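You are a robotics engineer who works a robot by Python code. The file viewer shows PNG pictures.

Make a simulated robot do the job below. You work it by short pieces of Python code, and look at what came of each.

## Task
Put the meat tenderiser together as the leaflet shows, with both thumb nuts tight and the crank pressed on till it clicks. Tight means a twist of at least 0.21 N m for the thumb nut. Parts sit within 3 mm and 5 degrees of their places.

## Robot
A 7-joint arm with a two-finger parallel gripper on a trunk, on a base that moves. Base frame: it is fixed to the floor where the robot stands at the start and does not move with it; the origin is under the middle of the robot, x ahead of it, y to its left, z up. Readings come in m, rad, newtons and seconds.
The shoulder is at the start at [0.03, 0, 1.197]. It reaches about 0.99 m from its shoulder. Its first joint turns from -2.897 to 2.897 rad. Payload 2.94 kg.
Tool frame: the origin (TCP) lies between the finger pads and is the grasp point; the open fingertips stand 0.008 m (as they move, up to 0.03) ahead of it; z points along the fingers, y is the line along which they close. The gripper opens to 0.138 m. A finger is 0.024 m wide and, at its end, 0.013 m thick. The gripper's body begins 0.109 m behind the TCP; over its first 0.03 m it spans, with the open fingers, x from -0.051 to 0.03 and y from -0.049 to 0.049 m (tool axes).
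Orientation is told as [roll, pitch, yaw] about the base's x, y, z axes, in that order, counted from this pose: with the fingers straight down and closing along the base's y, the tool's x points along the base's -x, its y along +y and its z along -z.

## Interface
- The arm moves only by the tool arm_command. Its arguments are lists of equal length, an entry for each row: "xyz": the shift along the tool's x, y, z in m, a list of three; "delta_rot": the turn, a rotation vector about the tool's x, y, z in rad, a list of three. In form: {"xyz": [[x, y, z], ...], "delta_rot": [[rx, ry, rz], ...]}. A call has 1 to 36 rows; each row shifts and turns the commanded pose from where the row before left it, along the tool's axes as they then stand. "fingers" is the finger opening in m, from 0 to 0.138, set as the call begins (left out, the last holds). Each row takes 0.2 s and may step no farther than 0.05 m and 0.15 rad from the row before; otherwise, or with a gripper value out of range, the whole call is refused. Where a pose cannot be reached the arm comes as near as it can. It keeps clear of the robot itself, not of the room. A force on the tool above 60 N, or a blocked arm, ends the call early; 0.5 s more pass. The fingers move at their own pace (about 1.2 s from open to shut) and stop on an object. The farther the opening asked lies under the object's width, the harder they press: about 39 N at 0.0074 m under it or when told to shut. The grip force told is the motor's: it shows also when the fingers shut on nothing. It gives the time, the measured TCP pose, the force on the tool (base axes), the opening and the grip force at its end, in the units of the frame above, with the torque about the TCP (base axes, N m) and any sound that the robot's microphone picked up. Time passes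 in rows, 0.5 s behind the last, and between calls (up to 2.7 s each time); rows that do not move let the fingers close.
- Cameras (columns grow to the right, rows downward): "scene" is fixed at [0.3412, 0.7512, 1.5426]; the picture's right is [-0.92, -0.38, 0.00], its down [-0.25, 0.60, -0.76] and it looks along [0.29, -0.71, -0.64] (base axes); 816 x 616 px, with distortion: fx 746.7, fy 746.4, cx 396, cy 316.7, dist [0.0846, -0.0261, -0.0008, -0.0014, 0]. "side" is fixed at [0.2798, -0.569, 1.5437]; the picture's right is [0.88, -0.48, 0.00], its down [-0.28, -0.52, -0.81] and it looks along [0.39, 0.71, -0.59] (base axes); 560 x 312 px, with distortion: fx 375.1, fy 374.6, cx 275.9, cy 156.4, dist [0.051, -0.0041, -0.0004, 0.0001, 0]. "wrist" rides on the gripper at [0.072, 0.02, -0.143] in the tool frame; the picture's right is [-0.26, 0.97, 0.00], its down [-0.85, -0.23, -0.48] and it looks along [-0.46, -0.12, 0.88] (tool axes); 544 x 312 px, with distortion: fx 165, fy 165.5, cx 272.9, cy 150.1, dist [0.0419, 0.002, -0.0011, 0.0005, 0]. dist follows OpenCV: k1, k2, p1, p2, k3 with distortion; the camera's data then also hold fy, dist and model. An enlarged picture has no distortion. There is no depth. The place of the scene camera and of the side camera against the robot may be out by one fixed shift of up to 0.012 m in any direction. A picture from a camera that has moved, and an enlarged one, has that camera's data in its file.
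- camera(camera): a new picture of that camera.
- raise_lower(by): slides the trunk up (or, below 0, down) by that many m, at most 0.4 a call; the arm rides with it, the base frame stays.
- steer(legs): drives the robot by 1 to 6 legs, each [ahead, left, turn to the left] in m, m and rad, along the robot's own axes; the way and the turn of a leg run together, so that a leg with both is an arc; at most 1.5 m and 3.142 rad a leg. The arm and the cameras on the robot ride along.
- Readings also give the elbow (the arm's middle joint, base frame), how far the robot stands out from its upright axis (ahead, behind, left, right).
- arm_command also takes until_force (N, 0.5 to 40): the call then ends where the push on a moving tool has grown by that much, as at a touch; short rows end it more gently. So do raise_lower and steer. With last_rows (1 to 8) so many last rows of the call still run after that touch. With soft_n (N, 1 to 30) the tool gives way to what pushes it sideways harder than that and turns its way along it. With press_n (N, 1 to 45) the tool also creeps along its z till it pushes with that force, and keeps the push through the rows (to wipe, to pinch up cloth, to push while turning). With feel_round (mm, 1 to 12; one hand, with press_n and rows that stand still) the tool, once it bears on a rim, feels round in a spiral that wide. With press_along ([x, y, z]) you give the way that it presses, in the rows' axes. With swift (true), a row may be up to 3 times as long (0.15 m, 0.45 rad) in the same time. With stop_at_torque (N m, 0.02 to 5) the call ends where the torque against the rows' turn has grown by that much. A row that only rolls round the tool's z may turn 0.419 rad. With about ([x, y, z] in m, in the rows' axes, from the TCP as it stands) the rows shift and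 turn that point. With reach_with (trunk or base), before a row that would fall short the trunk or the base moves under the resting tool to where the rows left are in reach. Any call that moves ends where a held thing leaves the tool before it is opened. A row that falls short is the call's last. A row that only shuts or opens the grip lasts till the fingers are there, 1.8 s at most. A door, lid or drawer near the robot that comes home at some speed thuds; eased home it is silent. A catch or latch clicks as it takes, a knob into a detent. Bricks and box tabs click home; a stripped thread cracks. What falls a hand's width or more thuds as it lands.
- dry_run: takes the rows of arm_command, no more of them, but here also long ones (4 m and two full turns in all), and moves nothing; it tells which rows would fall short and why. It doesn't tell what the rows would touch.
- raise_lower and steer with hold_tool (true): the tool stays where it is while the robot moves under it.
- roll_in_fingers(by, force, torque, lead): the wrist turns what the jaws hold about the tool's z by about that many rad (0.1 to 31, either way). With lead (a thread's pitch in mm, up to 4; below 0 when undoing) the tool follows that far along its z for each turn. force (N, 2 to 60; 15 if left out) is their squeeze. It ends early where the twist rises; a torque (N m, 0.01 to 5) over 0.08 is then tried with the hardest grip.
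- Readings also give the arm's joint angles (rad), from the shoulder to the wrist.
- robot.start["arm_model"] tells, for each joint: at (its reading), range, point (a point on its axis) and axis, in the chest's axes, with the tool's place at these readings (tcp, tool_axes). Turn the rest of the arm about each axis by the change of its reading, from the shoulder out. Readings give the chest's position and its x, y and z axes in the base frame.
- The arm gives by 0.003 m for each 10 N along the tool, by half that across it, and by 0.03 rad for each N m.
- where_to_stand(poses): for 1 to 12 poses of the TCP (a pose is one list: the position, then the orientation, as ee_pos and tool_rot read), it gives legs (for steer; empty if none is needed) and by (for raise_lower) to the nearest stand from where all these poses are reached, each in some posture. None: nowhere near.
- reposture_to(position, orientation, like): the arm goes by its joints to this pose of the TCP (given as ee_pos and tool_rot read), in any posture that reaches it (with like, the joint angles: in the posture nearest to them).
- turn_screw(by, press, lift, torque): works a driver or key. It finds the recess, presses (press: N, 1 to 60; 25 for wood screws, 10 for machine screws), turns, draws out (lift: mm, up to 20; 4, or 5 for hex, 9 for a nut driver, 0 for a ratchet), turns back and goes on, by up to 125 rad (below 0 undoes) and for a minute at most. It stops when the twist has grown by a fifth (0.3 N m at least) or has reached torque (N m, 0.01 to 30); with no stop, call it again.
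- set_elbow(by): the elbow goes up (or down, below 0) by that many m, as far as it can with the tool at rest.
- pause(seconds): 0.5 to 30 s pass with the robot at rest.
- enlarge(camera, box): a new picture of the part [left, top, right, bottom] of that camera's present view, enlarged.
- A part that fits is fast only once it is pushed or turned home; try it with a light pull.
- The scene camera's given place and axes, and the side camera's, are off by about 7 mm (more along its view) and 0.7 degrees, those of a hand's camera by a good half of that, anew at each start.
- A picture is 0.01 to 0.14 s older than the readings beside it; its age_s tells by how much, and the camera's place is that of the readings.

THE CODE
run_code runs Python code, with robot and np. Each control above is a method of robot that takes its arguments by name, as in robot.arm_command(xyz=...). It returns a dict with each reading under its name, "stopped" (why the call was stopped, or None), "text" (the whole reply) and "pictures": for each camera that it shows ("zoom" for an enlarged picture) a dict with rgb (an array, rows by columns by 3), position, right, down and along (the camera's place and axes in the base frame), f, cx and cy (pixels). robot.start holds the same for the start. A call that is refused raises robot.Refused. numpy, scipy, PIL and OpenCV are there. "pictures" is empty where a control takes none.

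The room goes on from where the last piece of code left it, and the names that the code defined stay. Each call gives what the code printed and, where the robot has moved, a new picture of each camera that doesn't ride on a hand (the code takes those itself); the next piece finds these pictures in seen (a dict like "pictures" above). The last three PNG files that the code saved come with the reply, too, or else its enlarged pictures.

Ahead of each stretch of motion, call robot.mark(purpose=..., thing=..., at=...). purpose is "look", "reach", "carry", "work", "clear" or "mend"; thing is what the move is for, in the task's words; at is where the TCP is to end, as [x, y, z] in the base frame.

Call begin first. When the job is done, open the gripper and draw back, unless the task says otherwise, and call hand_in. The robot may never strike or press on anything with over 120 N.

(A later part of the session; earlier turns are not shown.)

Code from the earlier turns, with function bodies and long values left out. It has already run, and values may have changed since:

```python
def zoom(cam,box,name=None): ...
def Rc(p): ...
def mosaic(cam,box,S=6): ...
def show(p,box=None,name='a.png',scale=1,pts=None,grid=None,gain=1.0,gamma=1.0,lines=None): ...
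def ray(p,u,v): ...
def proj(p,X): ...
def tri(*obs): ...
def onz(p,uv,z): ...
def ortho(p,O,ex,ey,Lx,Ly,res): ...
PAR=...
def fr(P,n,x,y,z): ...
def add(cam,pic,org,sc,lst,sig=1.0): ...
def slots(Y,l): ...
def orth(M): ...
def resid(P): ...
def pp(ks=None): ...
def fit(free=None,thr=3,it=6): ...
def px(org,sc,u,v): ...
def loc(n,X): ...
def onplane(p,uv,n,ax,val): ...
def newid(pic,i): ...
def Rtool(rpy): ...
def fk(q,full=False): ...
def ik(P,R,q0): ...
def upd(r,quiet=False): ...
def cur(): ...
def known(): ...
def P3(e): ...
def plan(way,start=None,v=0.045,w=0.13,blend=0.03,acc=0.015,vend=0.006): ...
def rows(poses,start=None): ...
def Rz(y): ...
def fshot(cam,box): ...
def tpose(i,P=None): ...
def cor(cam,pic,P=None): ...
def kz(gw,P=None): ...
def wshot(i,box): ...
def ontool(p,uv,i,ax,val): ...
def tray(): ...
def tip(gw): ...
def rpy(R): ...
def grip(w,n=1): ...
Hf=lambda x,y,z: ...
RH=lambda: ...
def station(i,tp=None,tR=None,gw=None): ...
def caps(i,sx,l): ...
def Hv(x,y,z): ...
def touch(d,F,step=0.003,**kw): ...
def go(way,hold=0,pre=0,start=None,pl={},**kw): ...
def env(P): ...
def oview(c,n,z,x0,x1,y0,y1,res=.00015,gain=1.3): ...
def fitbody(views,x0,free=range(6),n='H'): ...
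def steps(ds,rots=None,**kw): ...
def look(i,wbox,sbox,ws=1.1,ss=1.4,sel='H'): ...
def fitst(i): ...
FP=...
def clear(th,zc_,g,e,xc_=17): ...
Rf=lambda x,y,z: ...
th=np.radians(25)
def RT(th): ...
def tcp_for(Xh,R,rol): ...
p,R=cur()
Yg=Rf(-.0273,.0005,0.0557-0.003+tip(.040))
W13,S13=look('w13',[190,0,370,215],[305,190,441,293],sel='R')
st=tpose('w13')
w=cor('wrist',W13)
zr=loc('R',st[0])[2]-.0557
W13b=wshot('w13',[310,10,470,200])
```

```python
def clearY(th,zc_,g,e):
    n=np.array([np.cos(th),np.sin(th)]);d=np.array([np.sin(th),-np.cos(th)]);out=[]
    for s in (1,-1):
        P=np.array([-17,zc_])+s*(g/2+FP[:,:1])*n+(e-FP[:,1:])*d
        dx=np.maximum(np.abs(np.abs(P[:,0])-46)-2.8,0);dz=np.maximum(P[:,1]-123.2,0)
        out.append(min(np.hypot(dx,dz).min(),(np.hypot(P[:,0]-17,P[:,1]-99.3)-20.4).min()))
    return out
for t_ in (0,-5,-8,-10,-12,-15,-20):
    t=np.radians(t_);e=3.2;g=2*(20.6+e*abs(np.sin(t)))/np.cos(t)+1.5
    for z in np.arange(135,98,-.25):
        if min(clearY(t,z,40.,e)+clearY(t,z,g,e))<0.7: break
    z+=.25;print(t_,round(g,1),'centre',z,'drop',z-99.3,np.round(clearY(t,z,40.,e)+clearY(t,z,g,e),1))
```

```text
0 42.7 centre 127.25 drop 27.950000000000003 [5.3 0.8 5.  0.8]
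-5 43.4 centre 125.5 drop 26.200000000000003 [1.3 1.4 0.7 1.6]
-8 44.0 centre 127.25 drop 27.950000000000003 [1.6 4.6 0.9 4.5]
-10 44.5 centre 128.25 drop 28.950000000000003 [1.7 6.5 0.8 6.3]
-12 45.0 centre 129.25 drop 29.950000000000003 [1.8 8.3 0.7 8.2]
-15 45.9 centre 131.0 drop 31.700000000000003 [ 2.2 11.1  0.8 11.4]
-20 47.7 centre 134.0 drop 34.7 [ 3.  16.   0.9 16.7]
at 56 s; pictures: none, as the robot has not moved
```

```python
r=steps([Hv(.0004,0,-.001),[0,0,0],[0,0,0]],fingers=0.031)
pg=cur()[0];print(loc('R',pg)*1000)
roly=np.array([0.0019,0,0.0255])
robot.mark(purpose='carry',thing='yellow roller',at=tcp_for((-.017,0,.1273),RH(),roly).tolist())
if 0.037<r['grip_width']<0.042 and r['finger_force']>30:
    p,R=cur()
    A=tcp_for((-.017,0,.187),RH(),roly);Bq=tcp_for((-.017,0,.148),RH(),roly)
    r=go([([p[0],p[1],A[2]],None),(A,None),(Bq,None)],pl=dict(blend=[0.08,0.02],v=0.035,acc=0.008))
    W14,S14=look('w14',[150,0,360,235],[150,265,286,410])
    print(loc('H',cur()[0]+cur()[1]@roly)*1000)
```

```text
t: 56.5 | ee_pos: [0.7249, -0.0906, 0.9022] | tool_rot: [-0.003, 0.002, 1.516] | wrist_force: [-0.8, -0.5, 0.0] | mean force: [-0.29, -0.3, -0.36] | wrist_torque: [0.01, 0.04, -0.03] | grip_width: 0.0395 | finger_force: 32.1 | joint angles: [0.19, 0.867, -0.354, 1.583, 0.393, 0.757, -2.227] | joints allow a turn about the tool's z of: [5.76, -1.745] | chest position: [0.1982, 0.1408, 1.1975]
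  moved [ 1.   0.2 -0.4] H [ -52.2485 -313.5232   81.6889] stopped None
[-27.3977   1.3128  81.6889]
t: 60.4 | ee_pos: [0.779, 0.2219, 0.9942] | tool_rot: [-0.003, 0.002, 1.516] | wrist_force: [0.5, -0.6, -3.5] | wrist_torque: [-0.03, -0.01, 0.0] | grip_width: 0.0395 | finger_force: 31.9 | joint angles: [-0.4, 0.726, -0.37, 1.531, 0.298, 0.939, -1.576] | joints allow a turn about the tool's z of: [5.061, -2.269] | chest position: [0.1976, 0.1399, 1.1978]
  rows 17 err mm [ 1.3977 -0.4804  0.1889] stopped None
[-15.4998  -0.453  148.1929]
at 60 s; pictures: scene, side, a.png, b.png
```

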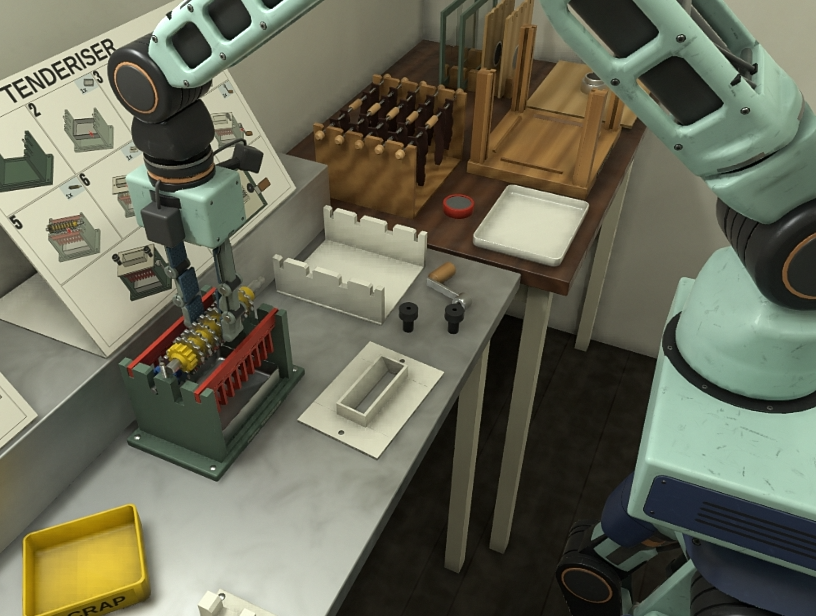

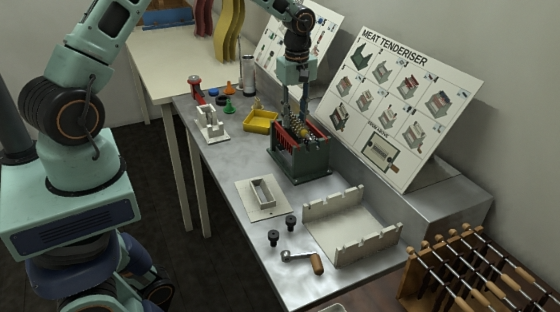

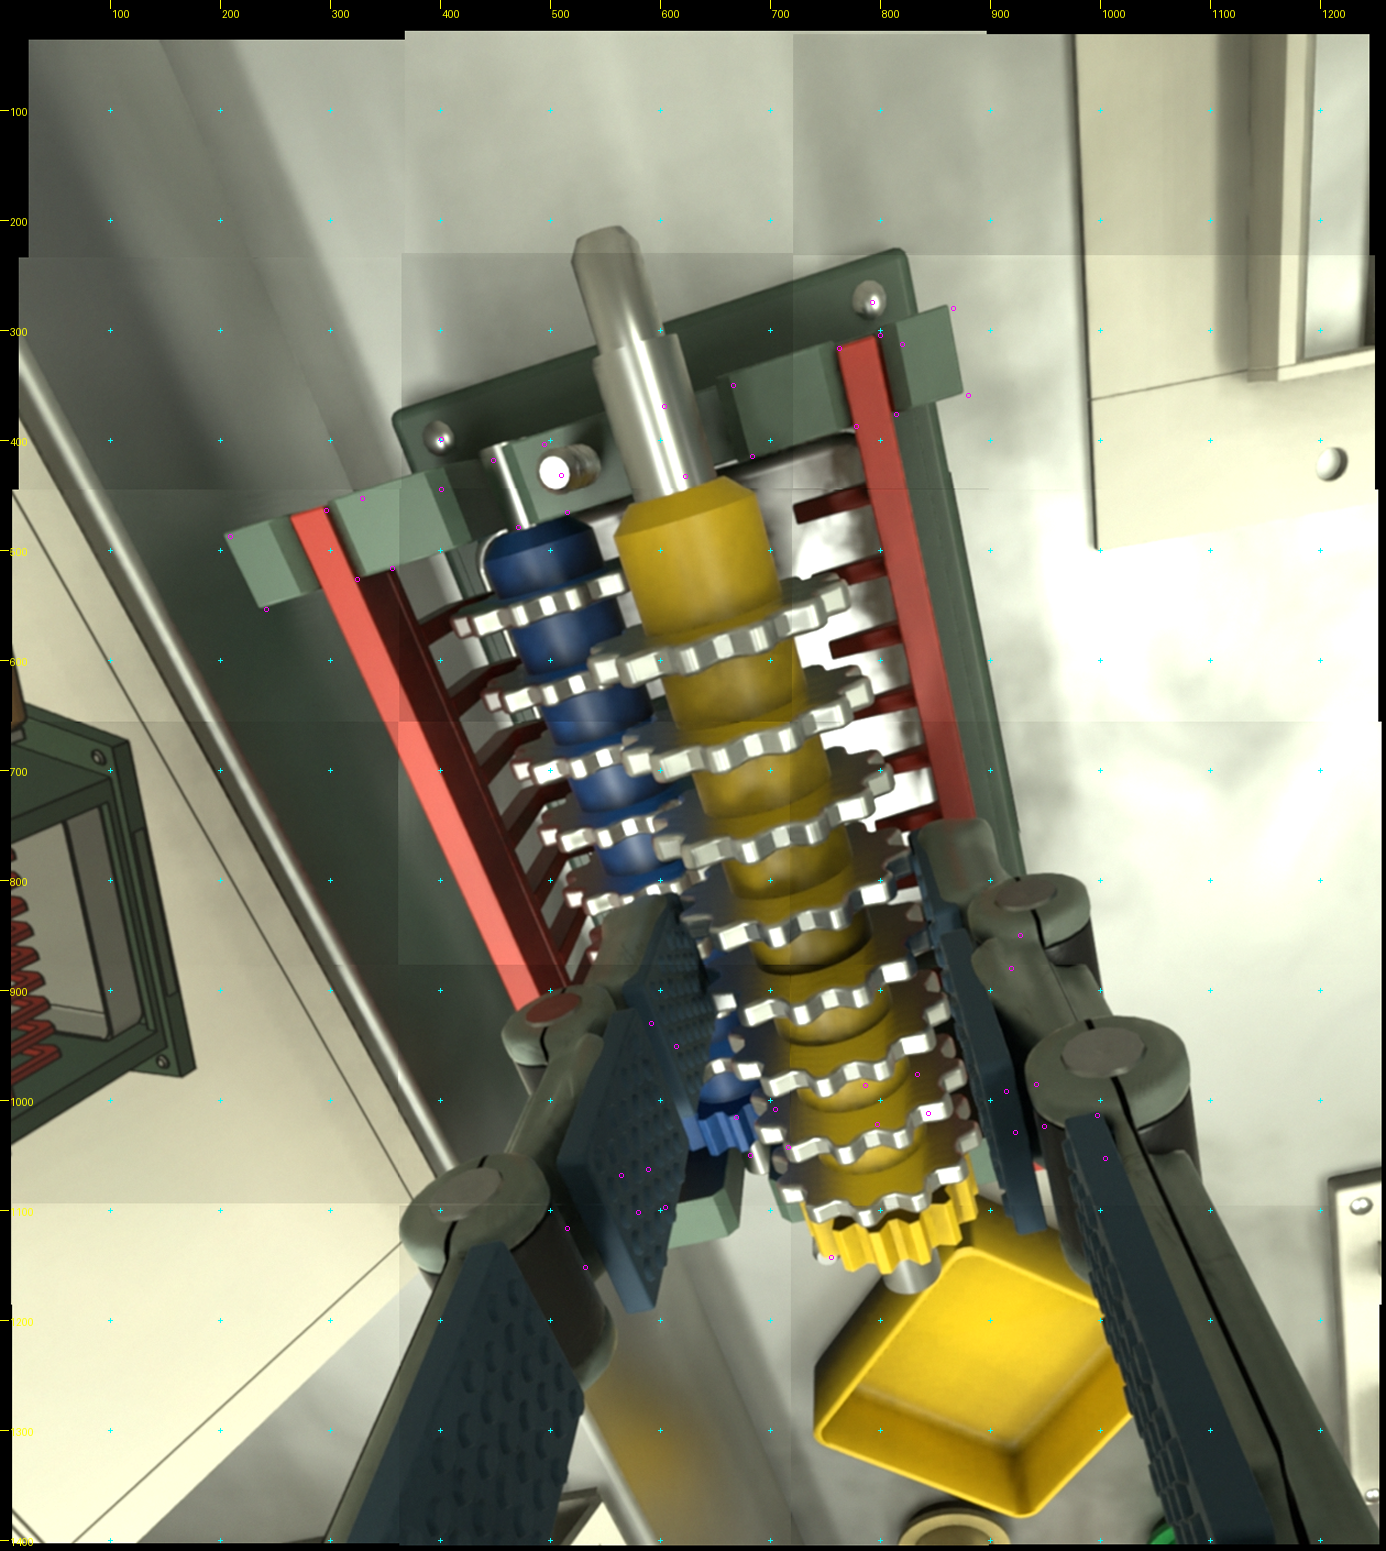

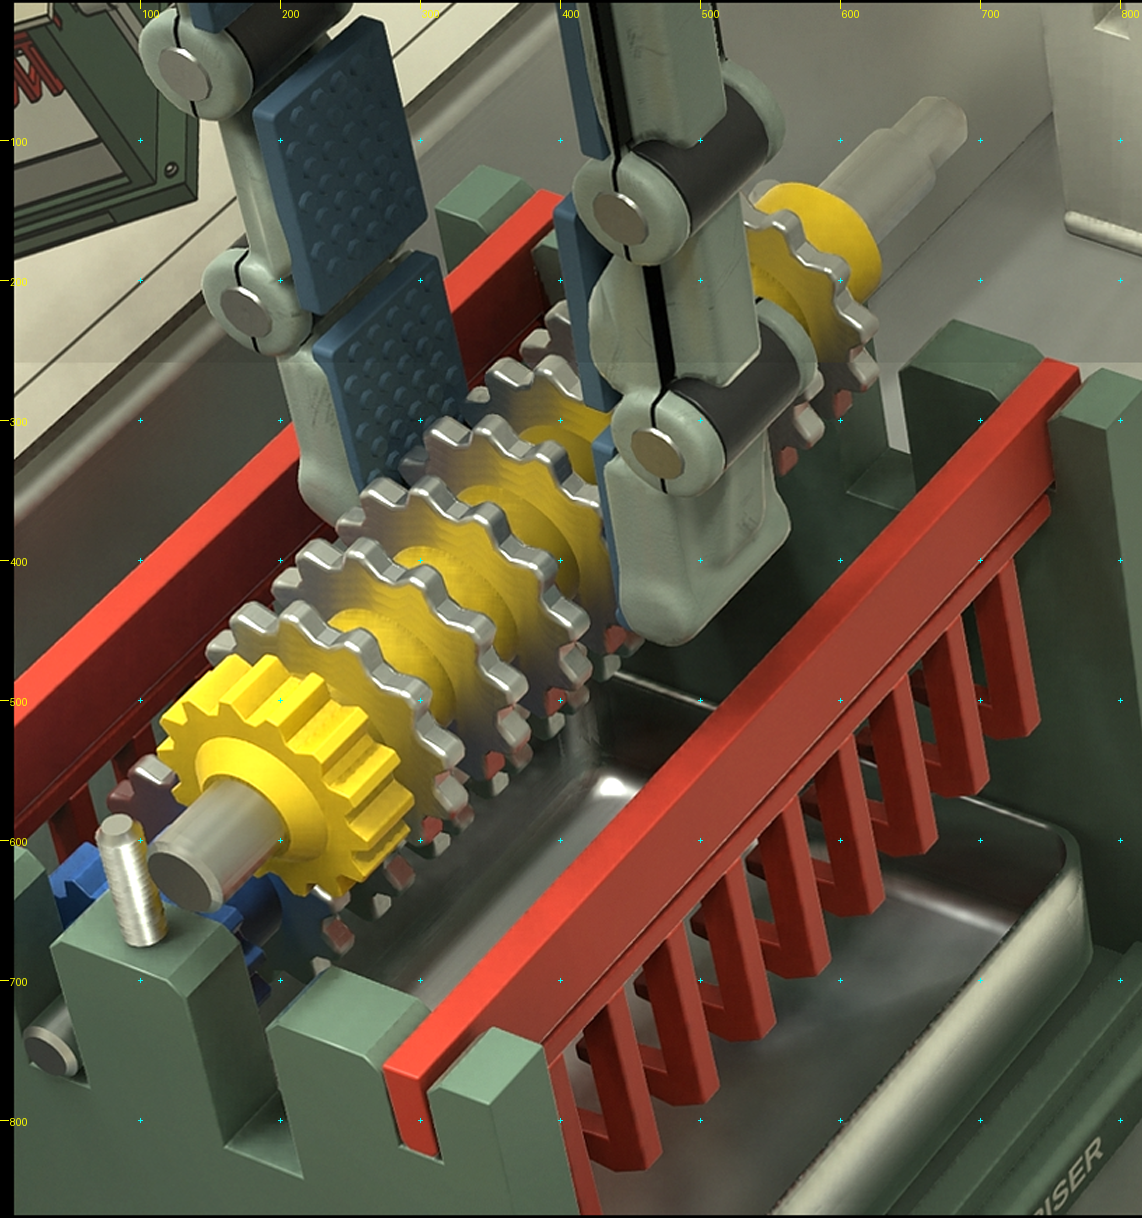

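```python
add('wrist',W14,(0,0),1.1,[('H(-a,-yo,h)',(947,305)),('H(-a,-yi,h)',(963,392)),('H(a,-yo,h)',(224,535)),('H(a,-yi,h)',(260,608)),('H(0,-ys,zs)',(554,472)),('H(-sx,-sy,sz)',(869,300)),('H(sx,-sy,sz)',(437,438)),('L(0,ys,lt)',(1331,464))],1.0)
add('scene',S14,(0,0),1.4,caps('w14',-1,[(185,73),(246,312),(620,218),(658,453)]),2)
st=fitst('w14');w=cor('wrist',W14);s=cor('scene',S14);zr=.0258
for uv in [(599,232),(636,346),(680,489),(588,665),(851,592)]:
    q=ontool(w,px((0,0),1.1,*uv),'w14',2,zr);print(q*1000,loc('H',st[0]+st[1]@q)*1000)
q=ontool(s,px((0,0),1.4,180,882),'w14',2,zr);print(q*1000,loc('H',st[0]+st[1]@q)*1000)
print('blue',onplane(s,px((0,0),1.4,47,1054),'H',2,.0993)*1000,[onplane(w,px((0,0),1.1,*uv),'H',2,.0993)*1000 for uv in [(497,445),(530,527)]])
```

```text
rms 0.6409728231049323
tool [-16.3433   2.0668 173.5906] [-0.0026  0.0015  0.0002]
w14px=-0.7±0.1; w14py=0.6±0.1; w14pz=-0.1±0.2
[101.1746   0.1244  25.8   ] [-16.3844 -99.1461 147.9412]
[88.2239  0.4498 25.8   ] [-16.712  -86.1955 147.9211]
[70.4134  0.5755 25.8   ] [-16.8406 -68.385  147.8942]
[ 51.2721 -20.3685  25.8   ] [  4.1    -49.2401 147.9194]
[50.9592 20.1809 25.8   ] [-36.4493 -48.9342 147.8149]
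[-80.2734   0.4453  25.8   ] [-16.7359  82.3016 147.6699]
blue [17.7519 81.4513 99.3   ] [array([ 18.4119, -82.1937,  99.3   ]), array([ 17.8894, -68.1555,  99.3   ])]
at 60 s; pictures: none, as the robot has not moved
```

```python
r=steps([Hv(-.0003,0,-.004)]+[Hv(0,0,-.0045)]*3+[Hv(0,0,-.002),Hv(0,0,-.001)],until_force=4)
W15=wshot('w15',[180,20,320,110]);S15=fshot('scene',[150,305,286,407])
pts=proj(cor('wrist',W15),[P3(e) for e in known() if e[0] in 'H'])
show(W15,None,'a.png',scale=1.5,gain=1.5,pts=pts)
show(S15,None,'b.png',scale=1.4,gain=1.3,pts=proj(cor('scene',S15),[Hf(-.017,.0824,.1273)]))
```

```text
t: 62.1 | ee_pos: [0.7783, 0.2225, 0.9748] | tool_rot: [-0.003, 0.002, 1.516] | wrist_force: [0.2, 0.3, -0.4] | wrist_torque: [0.03, 0.02, -0.02] | grip_width: 0.0395 | finger_force: 32.0 | joint angles: [-0.389, 0.756, -0.354, 1.536, 0.307, 0.901, -1.581] | joints allow a turn about the tool's z of: [5.061, -2.269] | chest position: [0.1975, 0.1399, 1.1978]
  moved [ -0.7   0.6 -19.4] H [-16.31     2.0581 154.2889] stopped None
at 62 s; pictures: scene, side, a.png, b.png
```

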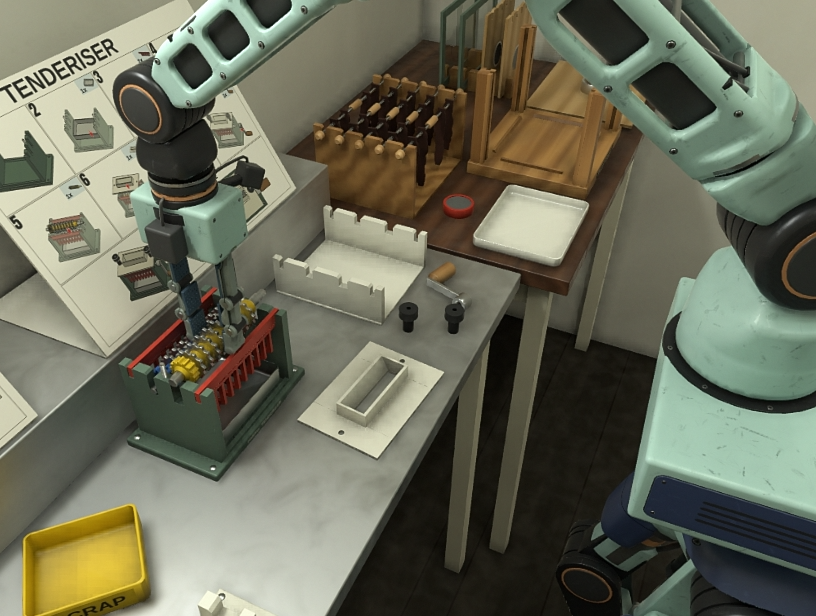

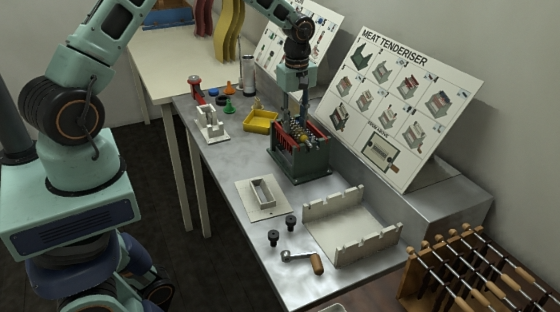

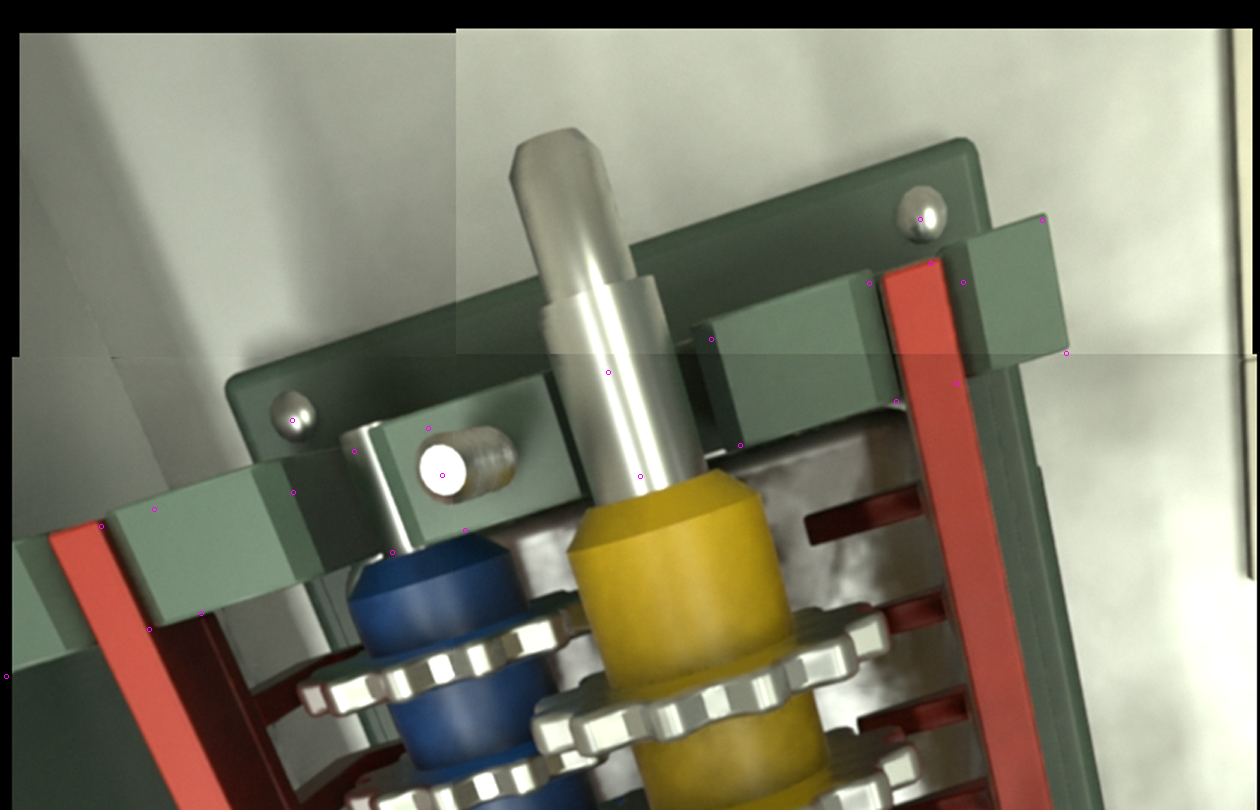

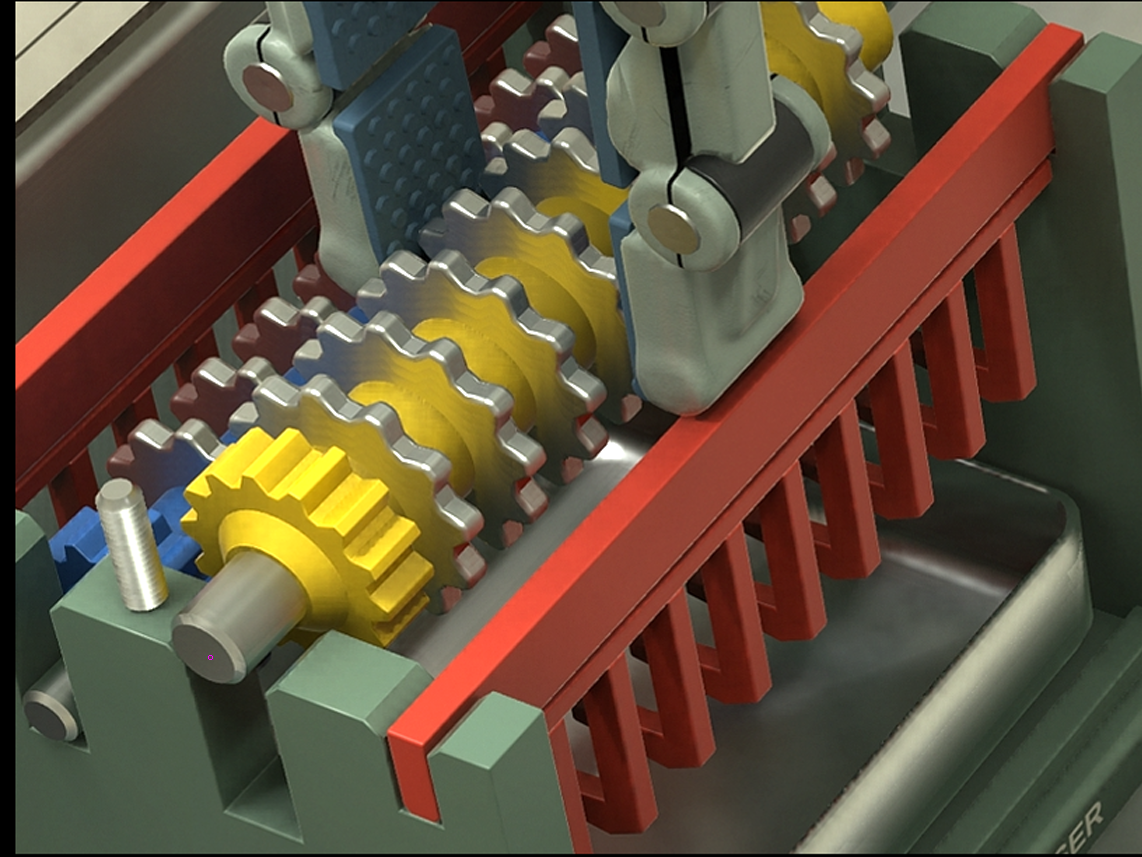

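```python
r=grip(0.046)
W16=wshot('w16',[180,20,330,225]);S16=fshot('scene',[130,305,286,407])
show(W16,None,'a.png',scale=1.1,gain=1.5)
show(S16,None,'b.png',scale=1.4,gain=1.3,pts=proj(cor('scene',S16),[Hf(-.017,.0824,.0993),Hf(.017,.0824,.0993)]))
```

```text
t: 62.7 | ee_pos: [0.7784, 0.2224, 0.9747] | tool_rot: [-0.001, 0.001, 1.518] | wrist_force: [1.0, 0.3, 1.9] | mean force: [-0.11, -0.21, 1.21] | wrist_torque: [0.01, 0.02, -0.01] | grip_width: 0.0461 | finger_force: 0.1 | joint angles: [-0.386, 0.759, -0.353, 1.531, 0.307, 0.906, -1.581] | joints allow a turn about the tool's z of: [5.061, -2.269] | chest position: [0.1971, 0.1398, 1.1978]
at 63 s; pictures: scene, side, a.png, b.png
```

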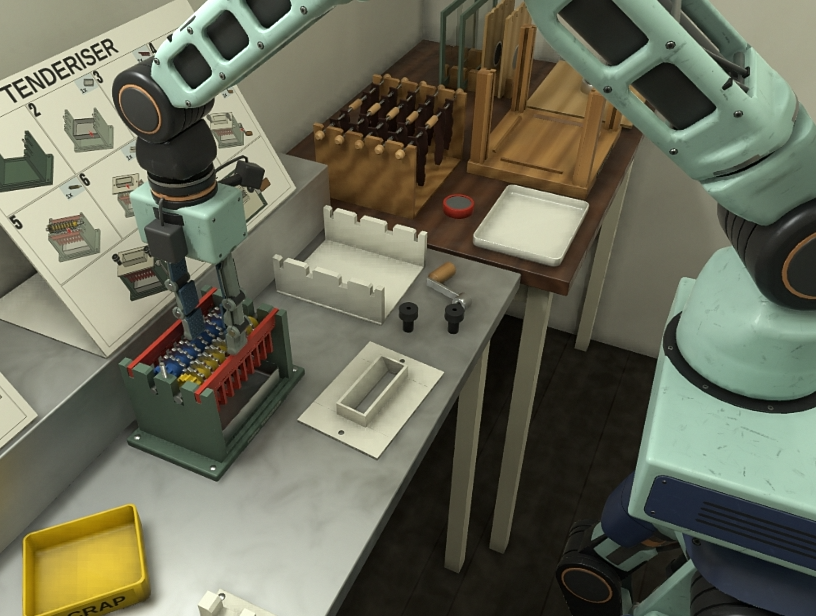

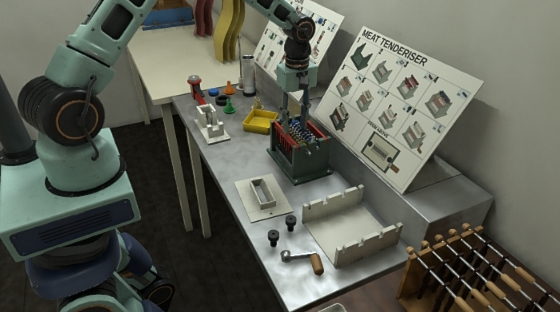

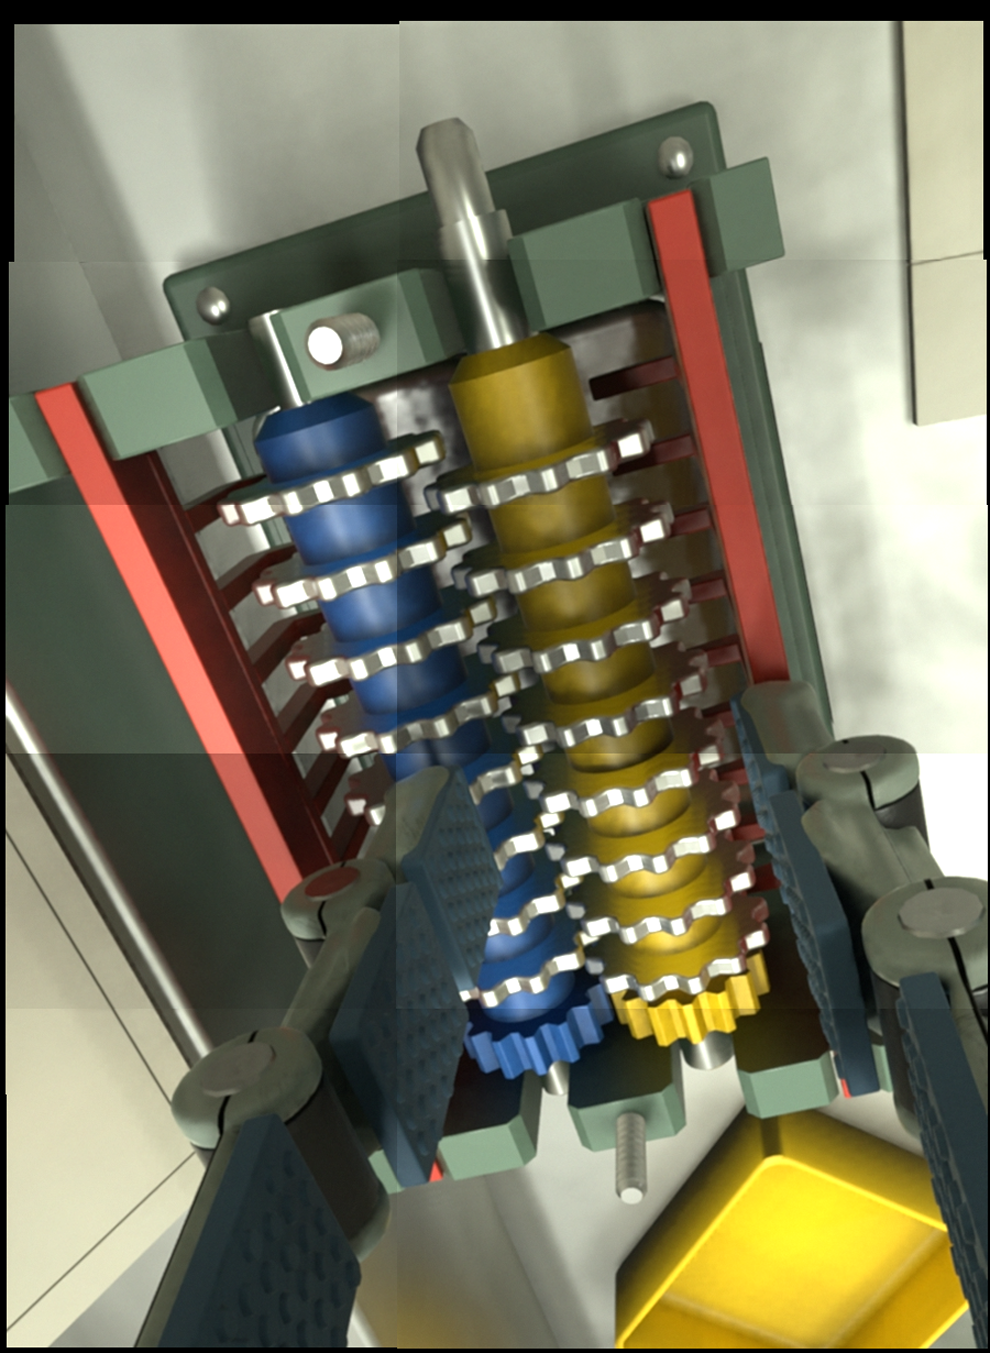

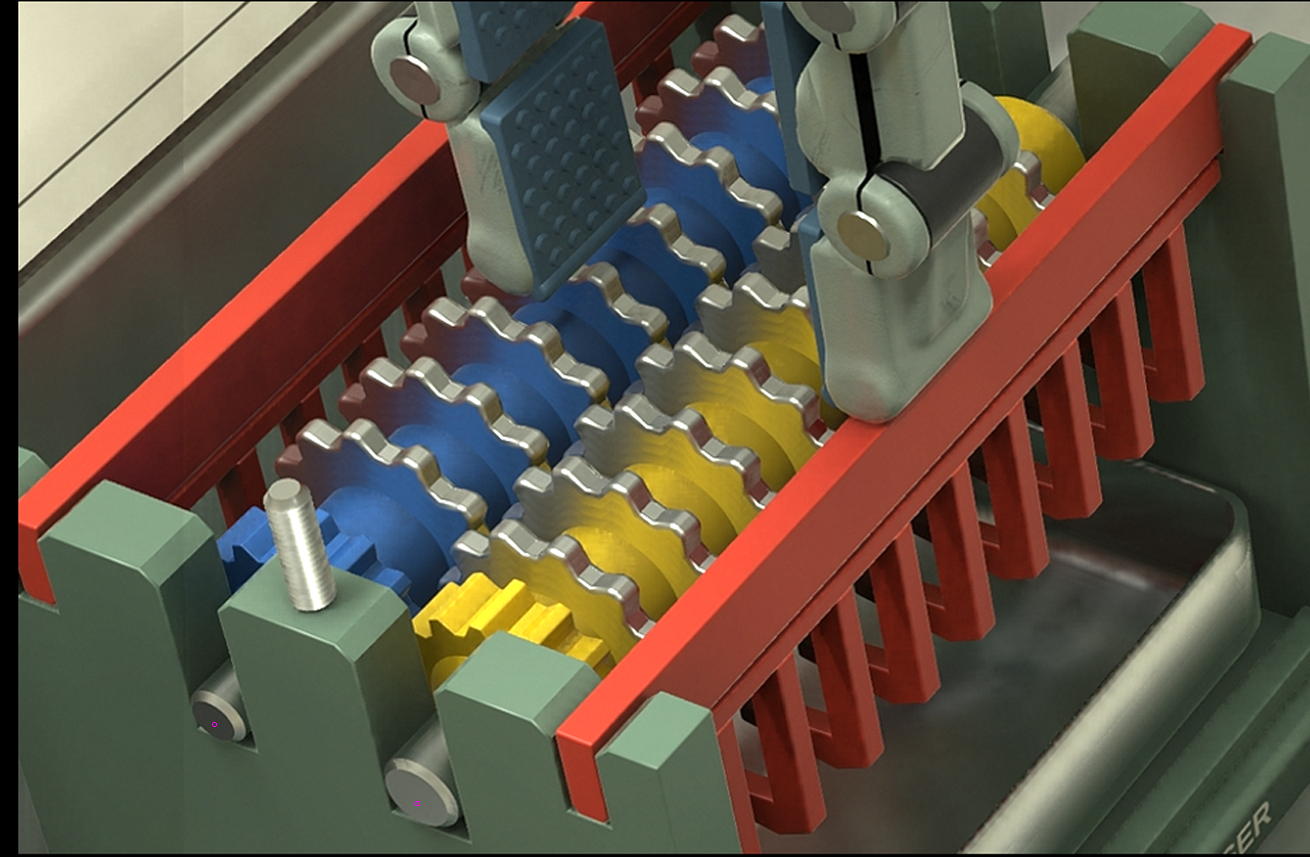

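```python
p,R=cur()
Lg=fr(PAR,'L',0,0,0.010+tip(.044));RL=Rz(np.pi/2+PAR['Lt'])
robot.mark(purpose='reach',thing='lid',at=Lg.tolist())
r=go([(p+[0,0,.05],None),(Lg+[0,0,0.135],RL),(Lg,RL)],start=(p,RH()),fingers=0.060,pl=dict(blend=[0.025,0.06],vend=0.004,acc=0.012))
print(loc('L',cur()[0])*1000,rpy(cur()[1])-[0,0,np.pi/2+PAR['Lt']])
p=zoom('scene',[295,330,451,460])
```

```text
t: 65.5 | ee_pos: [0.6222, 0.1276, 0.8594] | tool_rot: [-0.003, 0.001, 1.42] | wrist_force: [0.2, -0.4, 0.9] | wrist_torque: [0.02, -0.02, -0.01] | grip_width: 0.06 | finger_force: 0.0 | joint angles: [-0.171, 0.702, -0.232, 2.149, 0.459, 0.337, -1.861] | joints allow a turn about the tool's z of: [5.585, -2.618] | chest position: [0.1973, 0.1399, 1.198]
  rows 12 err mm [ 1.4387 -1.0323  0.1499] stopped None
[ 1.5791 -0.8013 38.8889] [-0.003  0.001  0.002]
at 66 s; pictures: scene, side, 427_zoom.png
```

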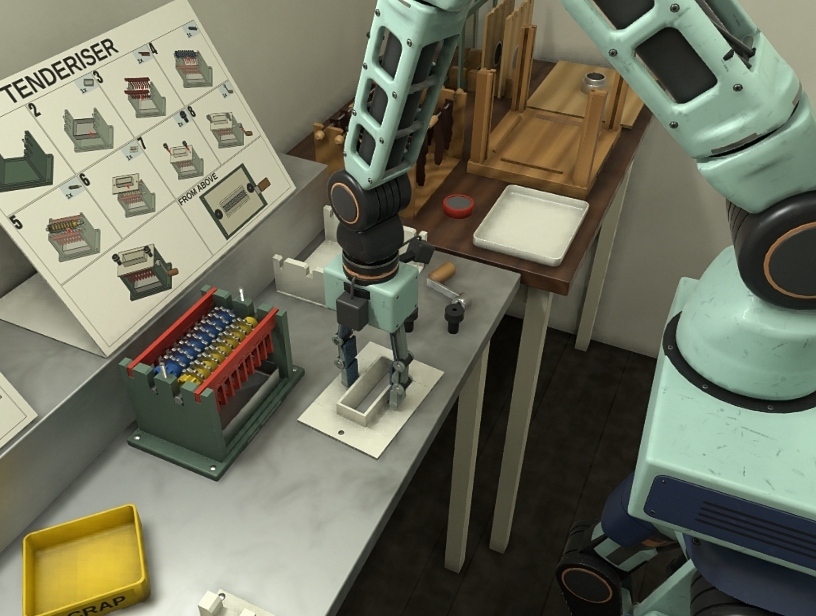

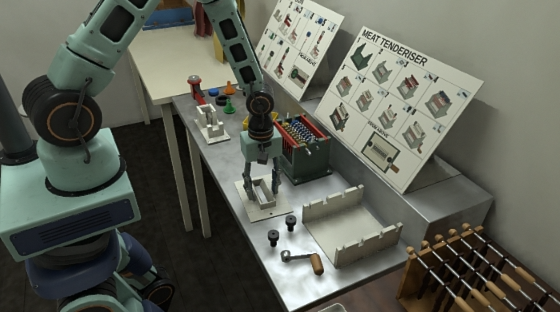

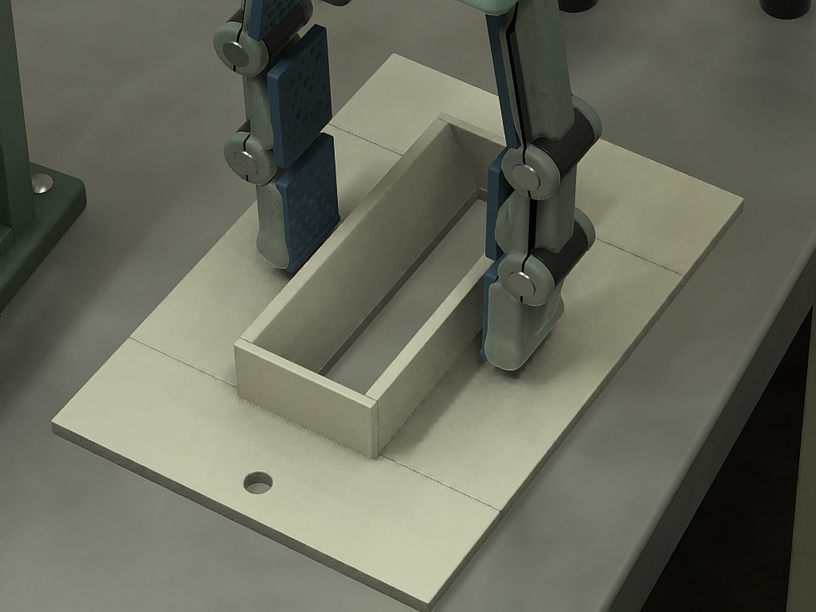

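```python
r=grip(0.035)
p,R=cur();dzl=p[2]-PAR['zt']
robot.mark(purpose='carry',thing='lid',at=Hf(0,0,PAR['h']+dzl).tolist())
if 0.040<r['grip_width']<0.047:
    r=go([(p+[0,0,.172],None),(Hf(0,-.0008,dzl+.172),RH()),(Hf(0,-.0008,dzl+.151),RH())],start=(p,Rz(1.4195)),pl=dict(blend=[0.06,0.018],v=0.04,acc=0.012,vend=.004))
    W17,S17=look('w17',[170,0,370,215],[115,275,300,400])
    print(loc('H',cur()[0])*1000,dzl)
```

```text
t: 66.3 | ee_pos: [0.6222, 0.1277, 0.8596] | tool_rot: [-0.003, 0.001, 1.42] | wrist_force: [-1.0, 0.6, 0.4] | mean force: [0.0, -0.23, 0.24] | wrist_torque: [0.08, -0.1, 0.05] | grip_width: 0.0438 | finger_force: 31.9 | joint angles: [-0.171, 0.702, -0.23, 2.149, 0.459, 0.337, -1.862] | joints allow a turn about the tool's z of: [5.585, -2.618] | chest position: [0.1974, 0.1399, 1.198]
t: 69.2 | ee_pos: [0.7933, 0.2196, 1.0102] | tool_rot: [-0.001, 0.002, 1.511] | wrist_force: [-0.8, -0.7, -0.8] | wrist_torque: [0.01, -0.01, 0.02] | grip_width: 0.0438 | finger_force: 31.2 | joint angles: [-0.382, 0.744, -0.374, 1.447, 0.293, 1.005, -1.567] | joints allow a turn about the tool's z of: [5.061, -2.269] | chest position: [0.1975, 0.1398, 1.1978]
  rows 13 err mm [-1.1262  0.859  -0.4   ] stopped None
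[ -1.1721  -0.0048 189.6889] 0.03908893852583839
at 69 s; pictures: scene, side, a.png, b.png
```

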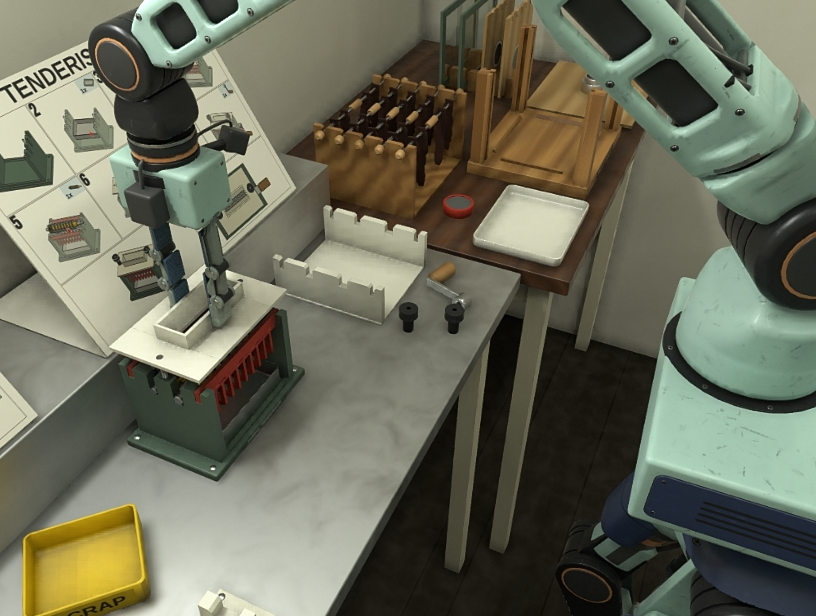

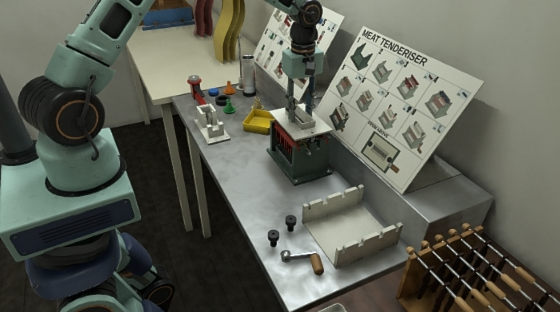

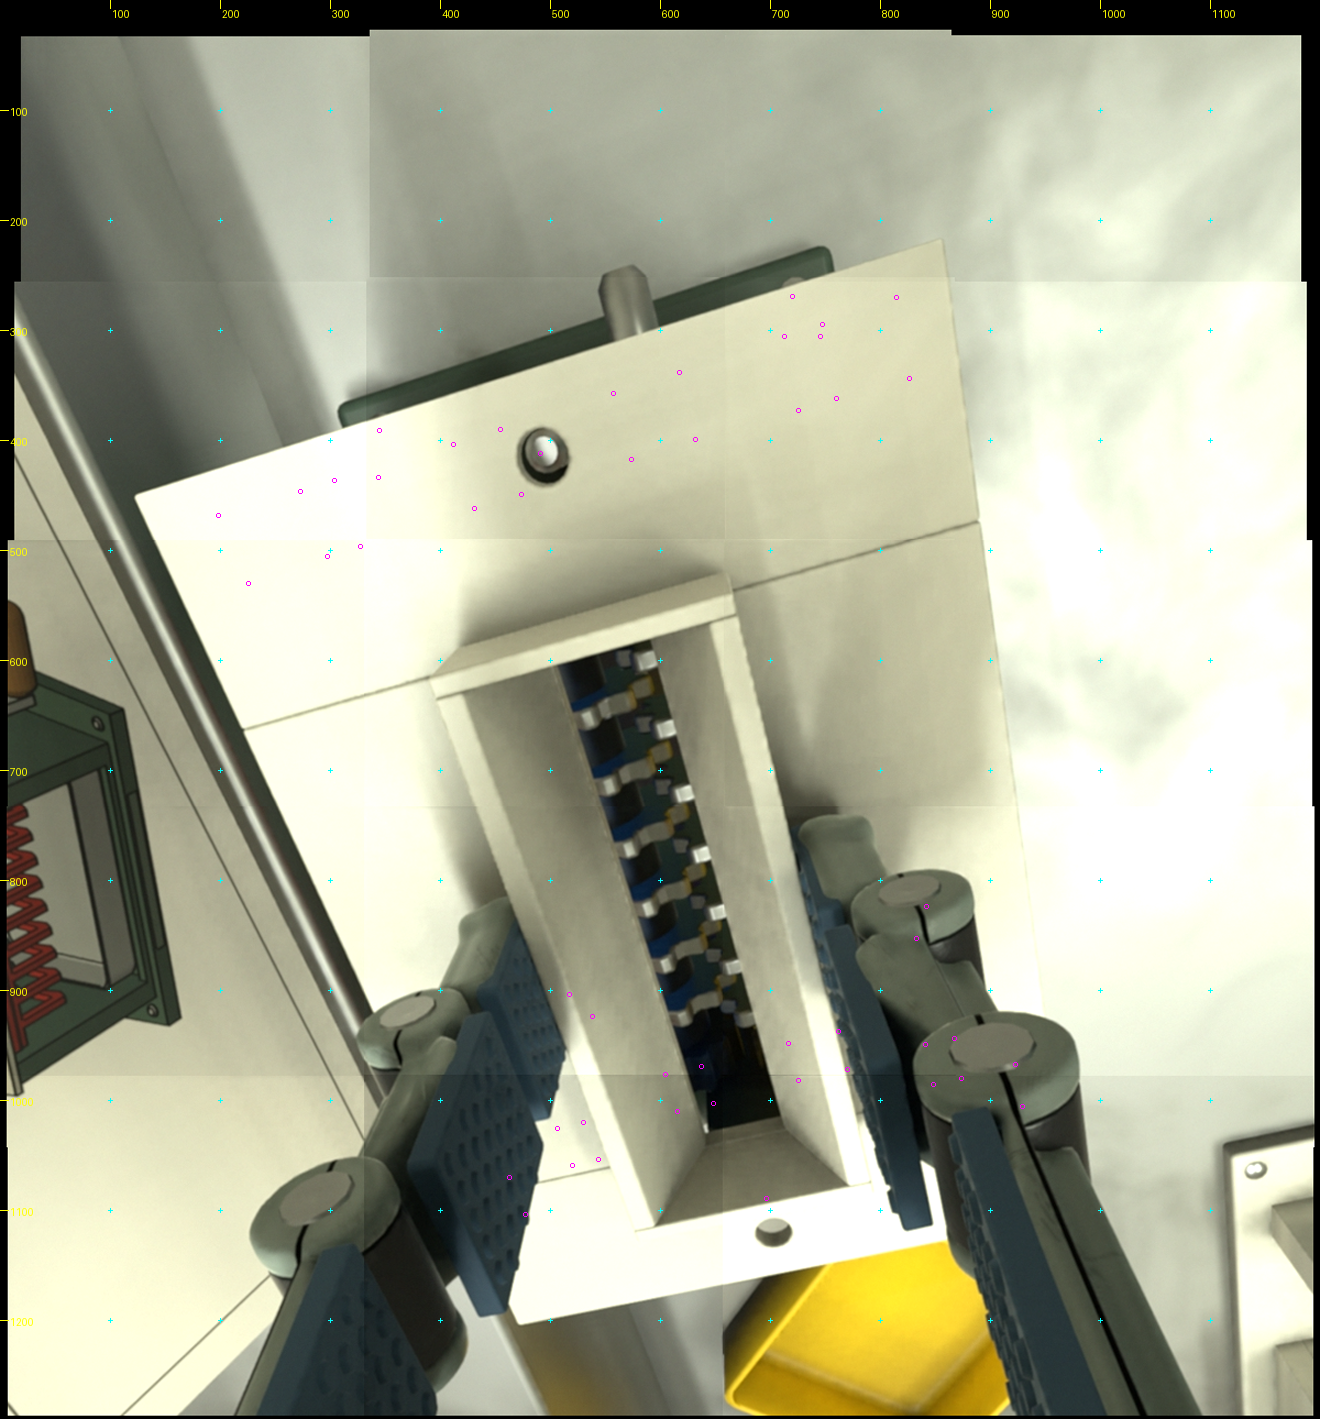

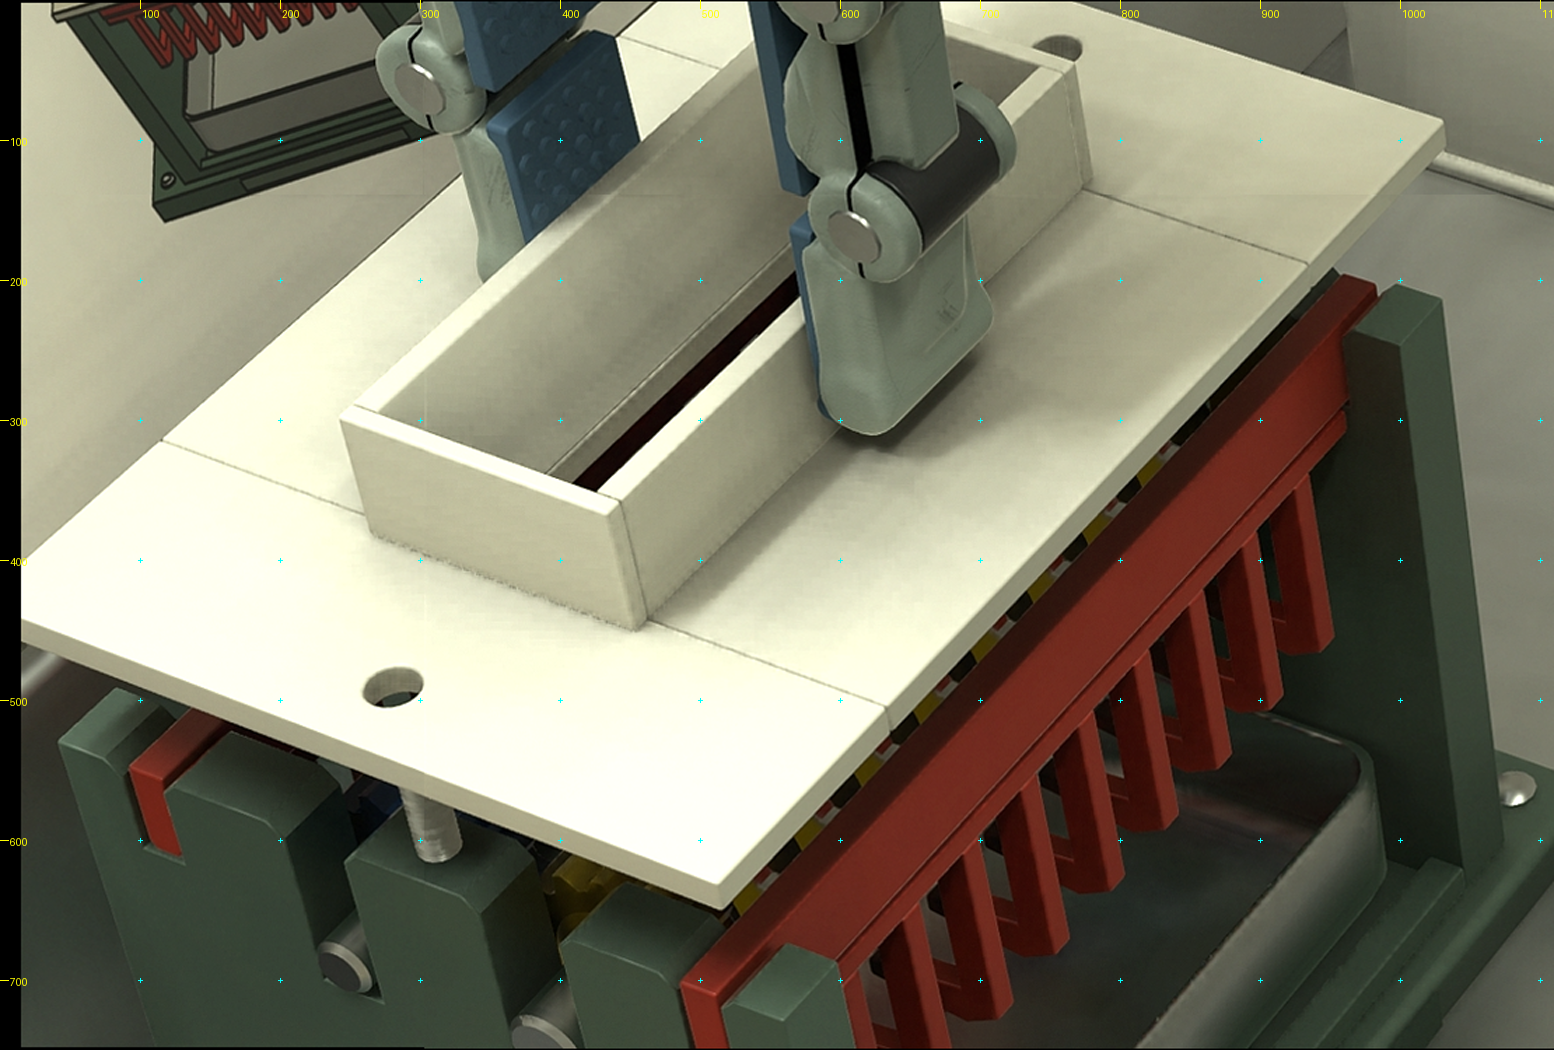

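```python
add('wrist',W17,(0,0),1.1,[('H(0,-ys,zs)',(543,451))],1.0)
add('scene',S17,(0,0),1.4,caps('w17',-1,[None,(419,90),None,(855,237)]),1.5)
st=fitst('w17');w=cor('wrist',W17);s=cor('scene',S17)
la,lb,lt,ys,ca,cb,ch=[PAR[k] for k in ['la','lb','lt','ys','ca','cb','ch']]
B=fitbody([(w,(0,0),1.1,[((0,-ys,lt),(543,457)),((0,ys,lt),(773,1232)),((la,-lb,lt),(134,495)),((-la,-lb,lt),(943,239)),((la,lb,lt),(519,1325))]),
(s,(0,0),1.4,[((0,ys,lt),(393,687)),((-la,lb,lt),(720,885)),((-la,lb,0),(724,909)),((-la,-lb,lt),(1443,120)),((ca,cb,ch),(340,418)),((-ca,cb,ch),(611,515))])],[0,0,.15,0,0,0])
```

```text
rms 0.63833101027469
tool [ -0.6715   0.1713 189.7733] [-0.0007  0.0021 -0.004 ]
w17px=0.5±0.2; w17py=0.1±0.2; w17pz=0.1±0.3
body [ -0.6866   0.7322 150.6206  -4.223   -0.7049  -5.059 ] res [-0.   0.2  0.8 -0.4  0.3  1.6 -0.4 -0.3  0.4 -1.7  0.6  0.6 -2.   0.3 -0.6  1.3  0.2 -0.1  1.1 -2.3  0.7 -1.4]
at 69 s; pictures: none, as the robot has not moved
```

```python
r=steps([Hv(.0005,-.0006,-.003)]+[Hv(0,0,-.004)]*5+[Hv(0,0,-.0025),Hv(0,0,-.0022)],rots=[[0,0,.004]],until_force=6)
p=zoom('scene',[130,300,300,425])
```

```text
t: 71.1 | ee_pos: [0.795, 0.2184, 0.9846] | tool_rot: [-0.003, 0.002, 1.52] | wrist_force: [-1.0, -0.8, 4.3] | wrist_torque: [-0.07, 0.18, -0.07] | grip_width: 0.0438 | finger_force: 31.8 | joint angles: [-0.384, 0.784, -0.38, 1.461, 0.323, 0.958, -1.599] | joints allow a turn about the tool's z of: [5.061, -2.269] | chest position: [0.1975, 0.1412, 1.1973]
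  moved [  1.7  -1.2 -25.6] H [  0.5919  -1.1086 164.0889] stopped None
at 71 s; pictures: scene, side, 452_zoom.png
```

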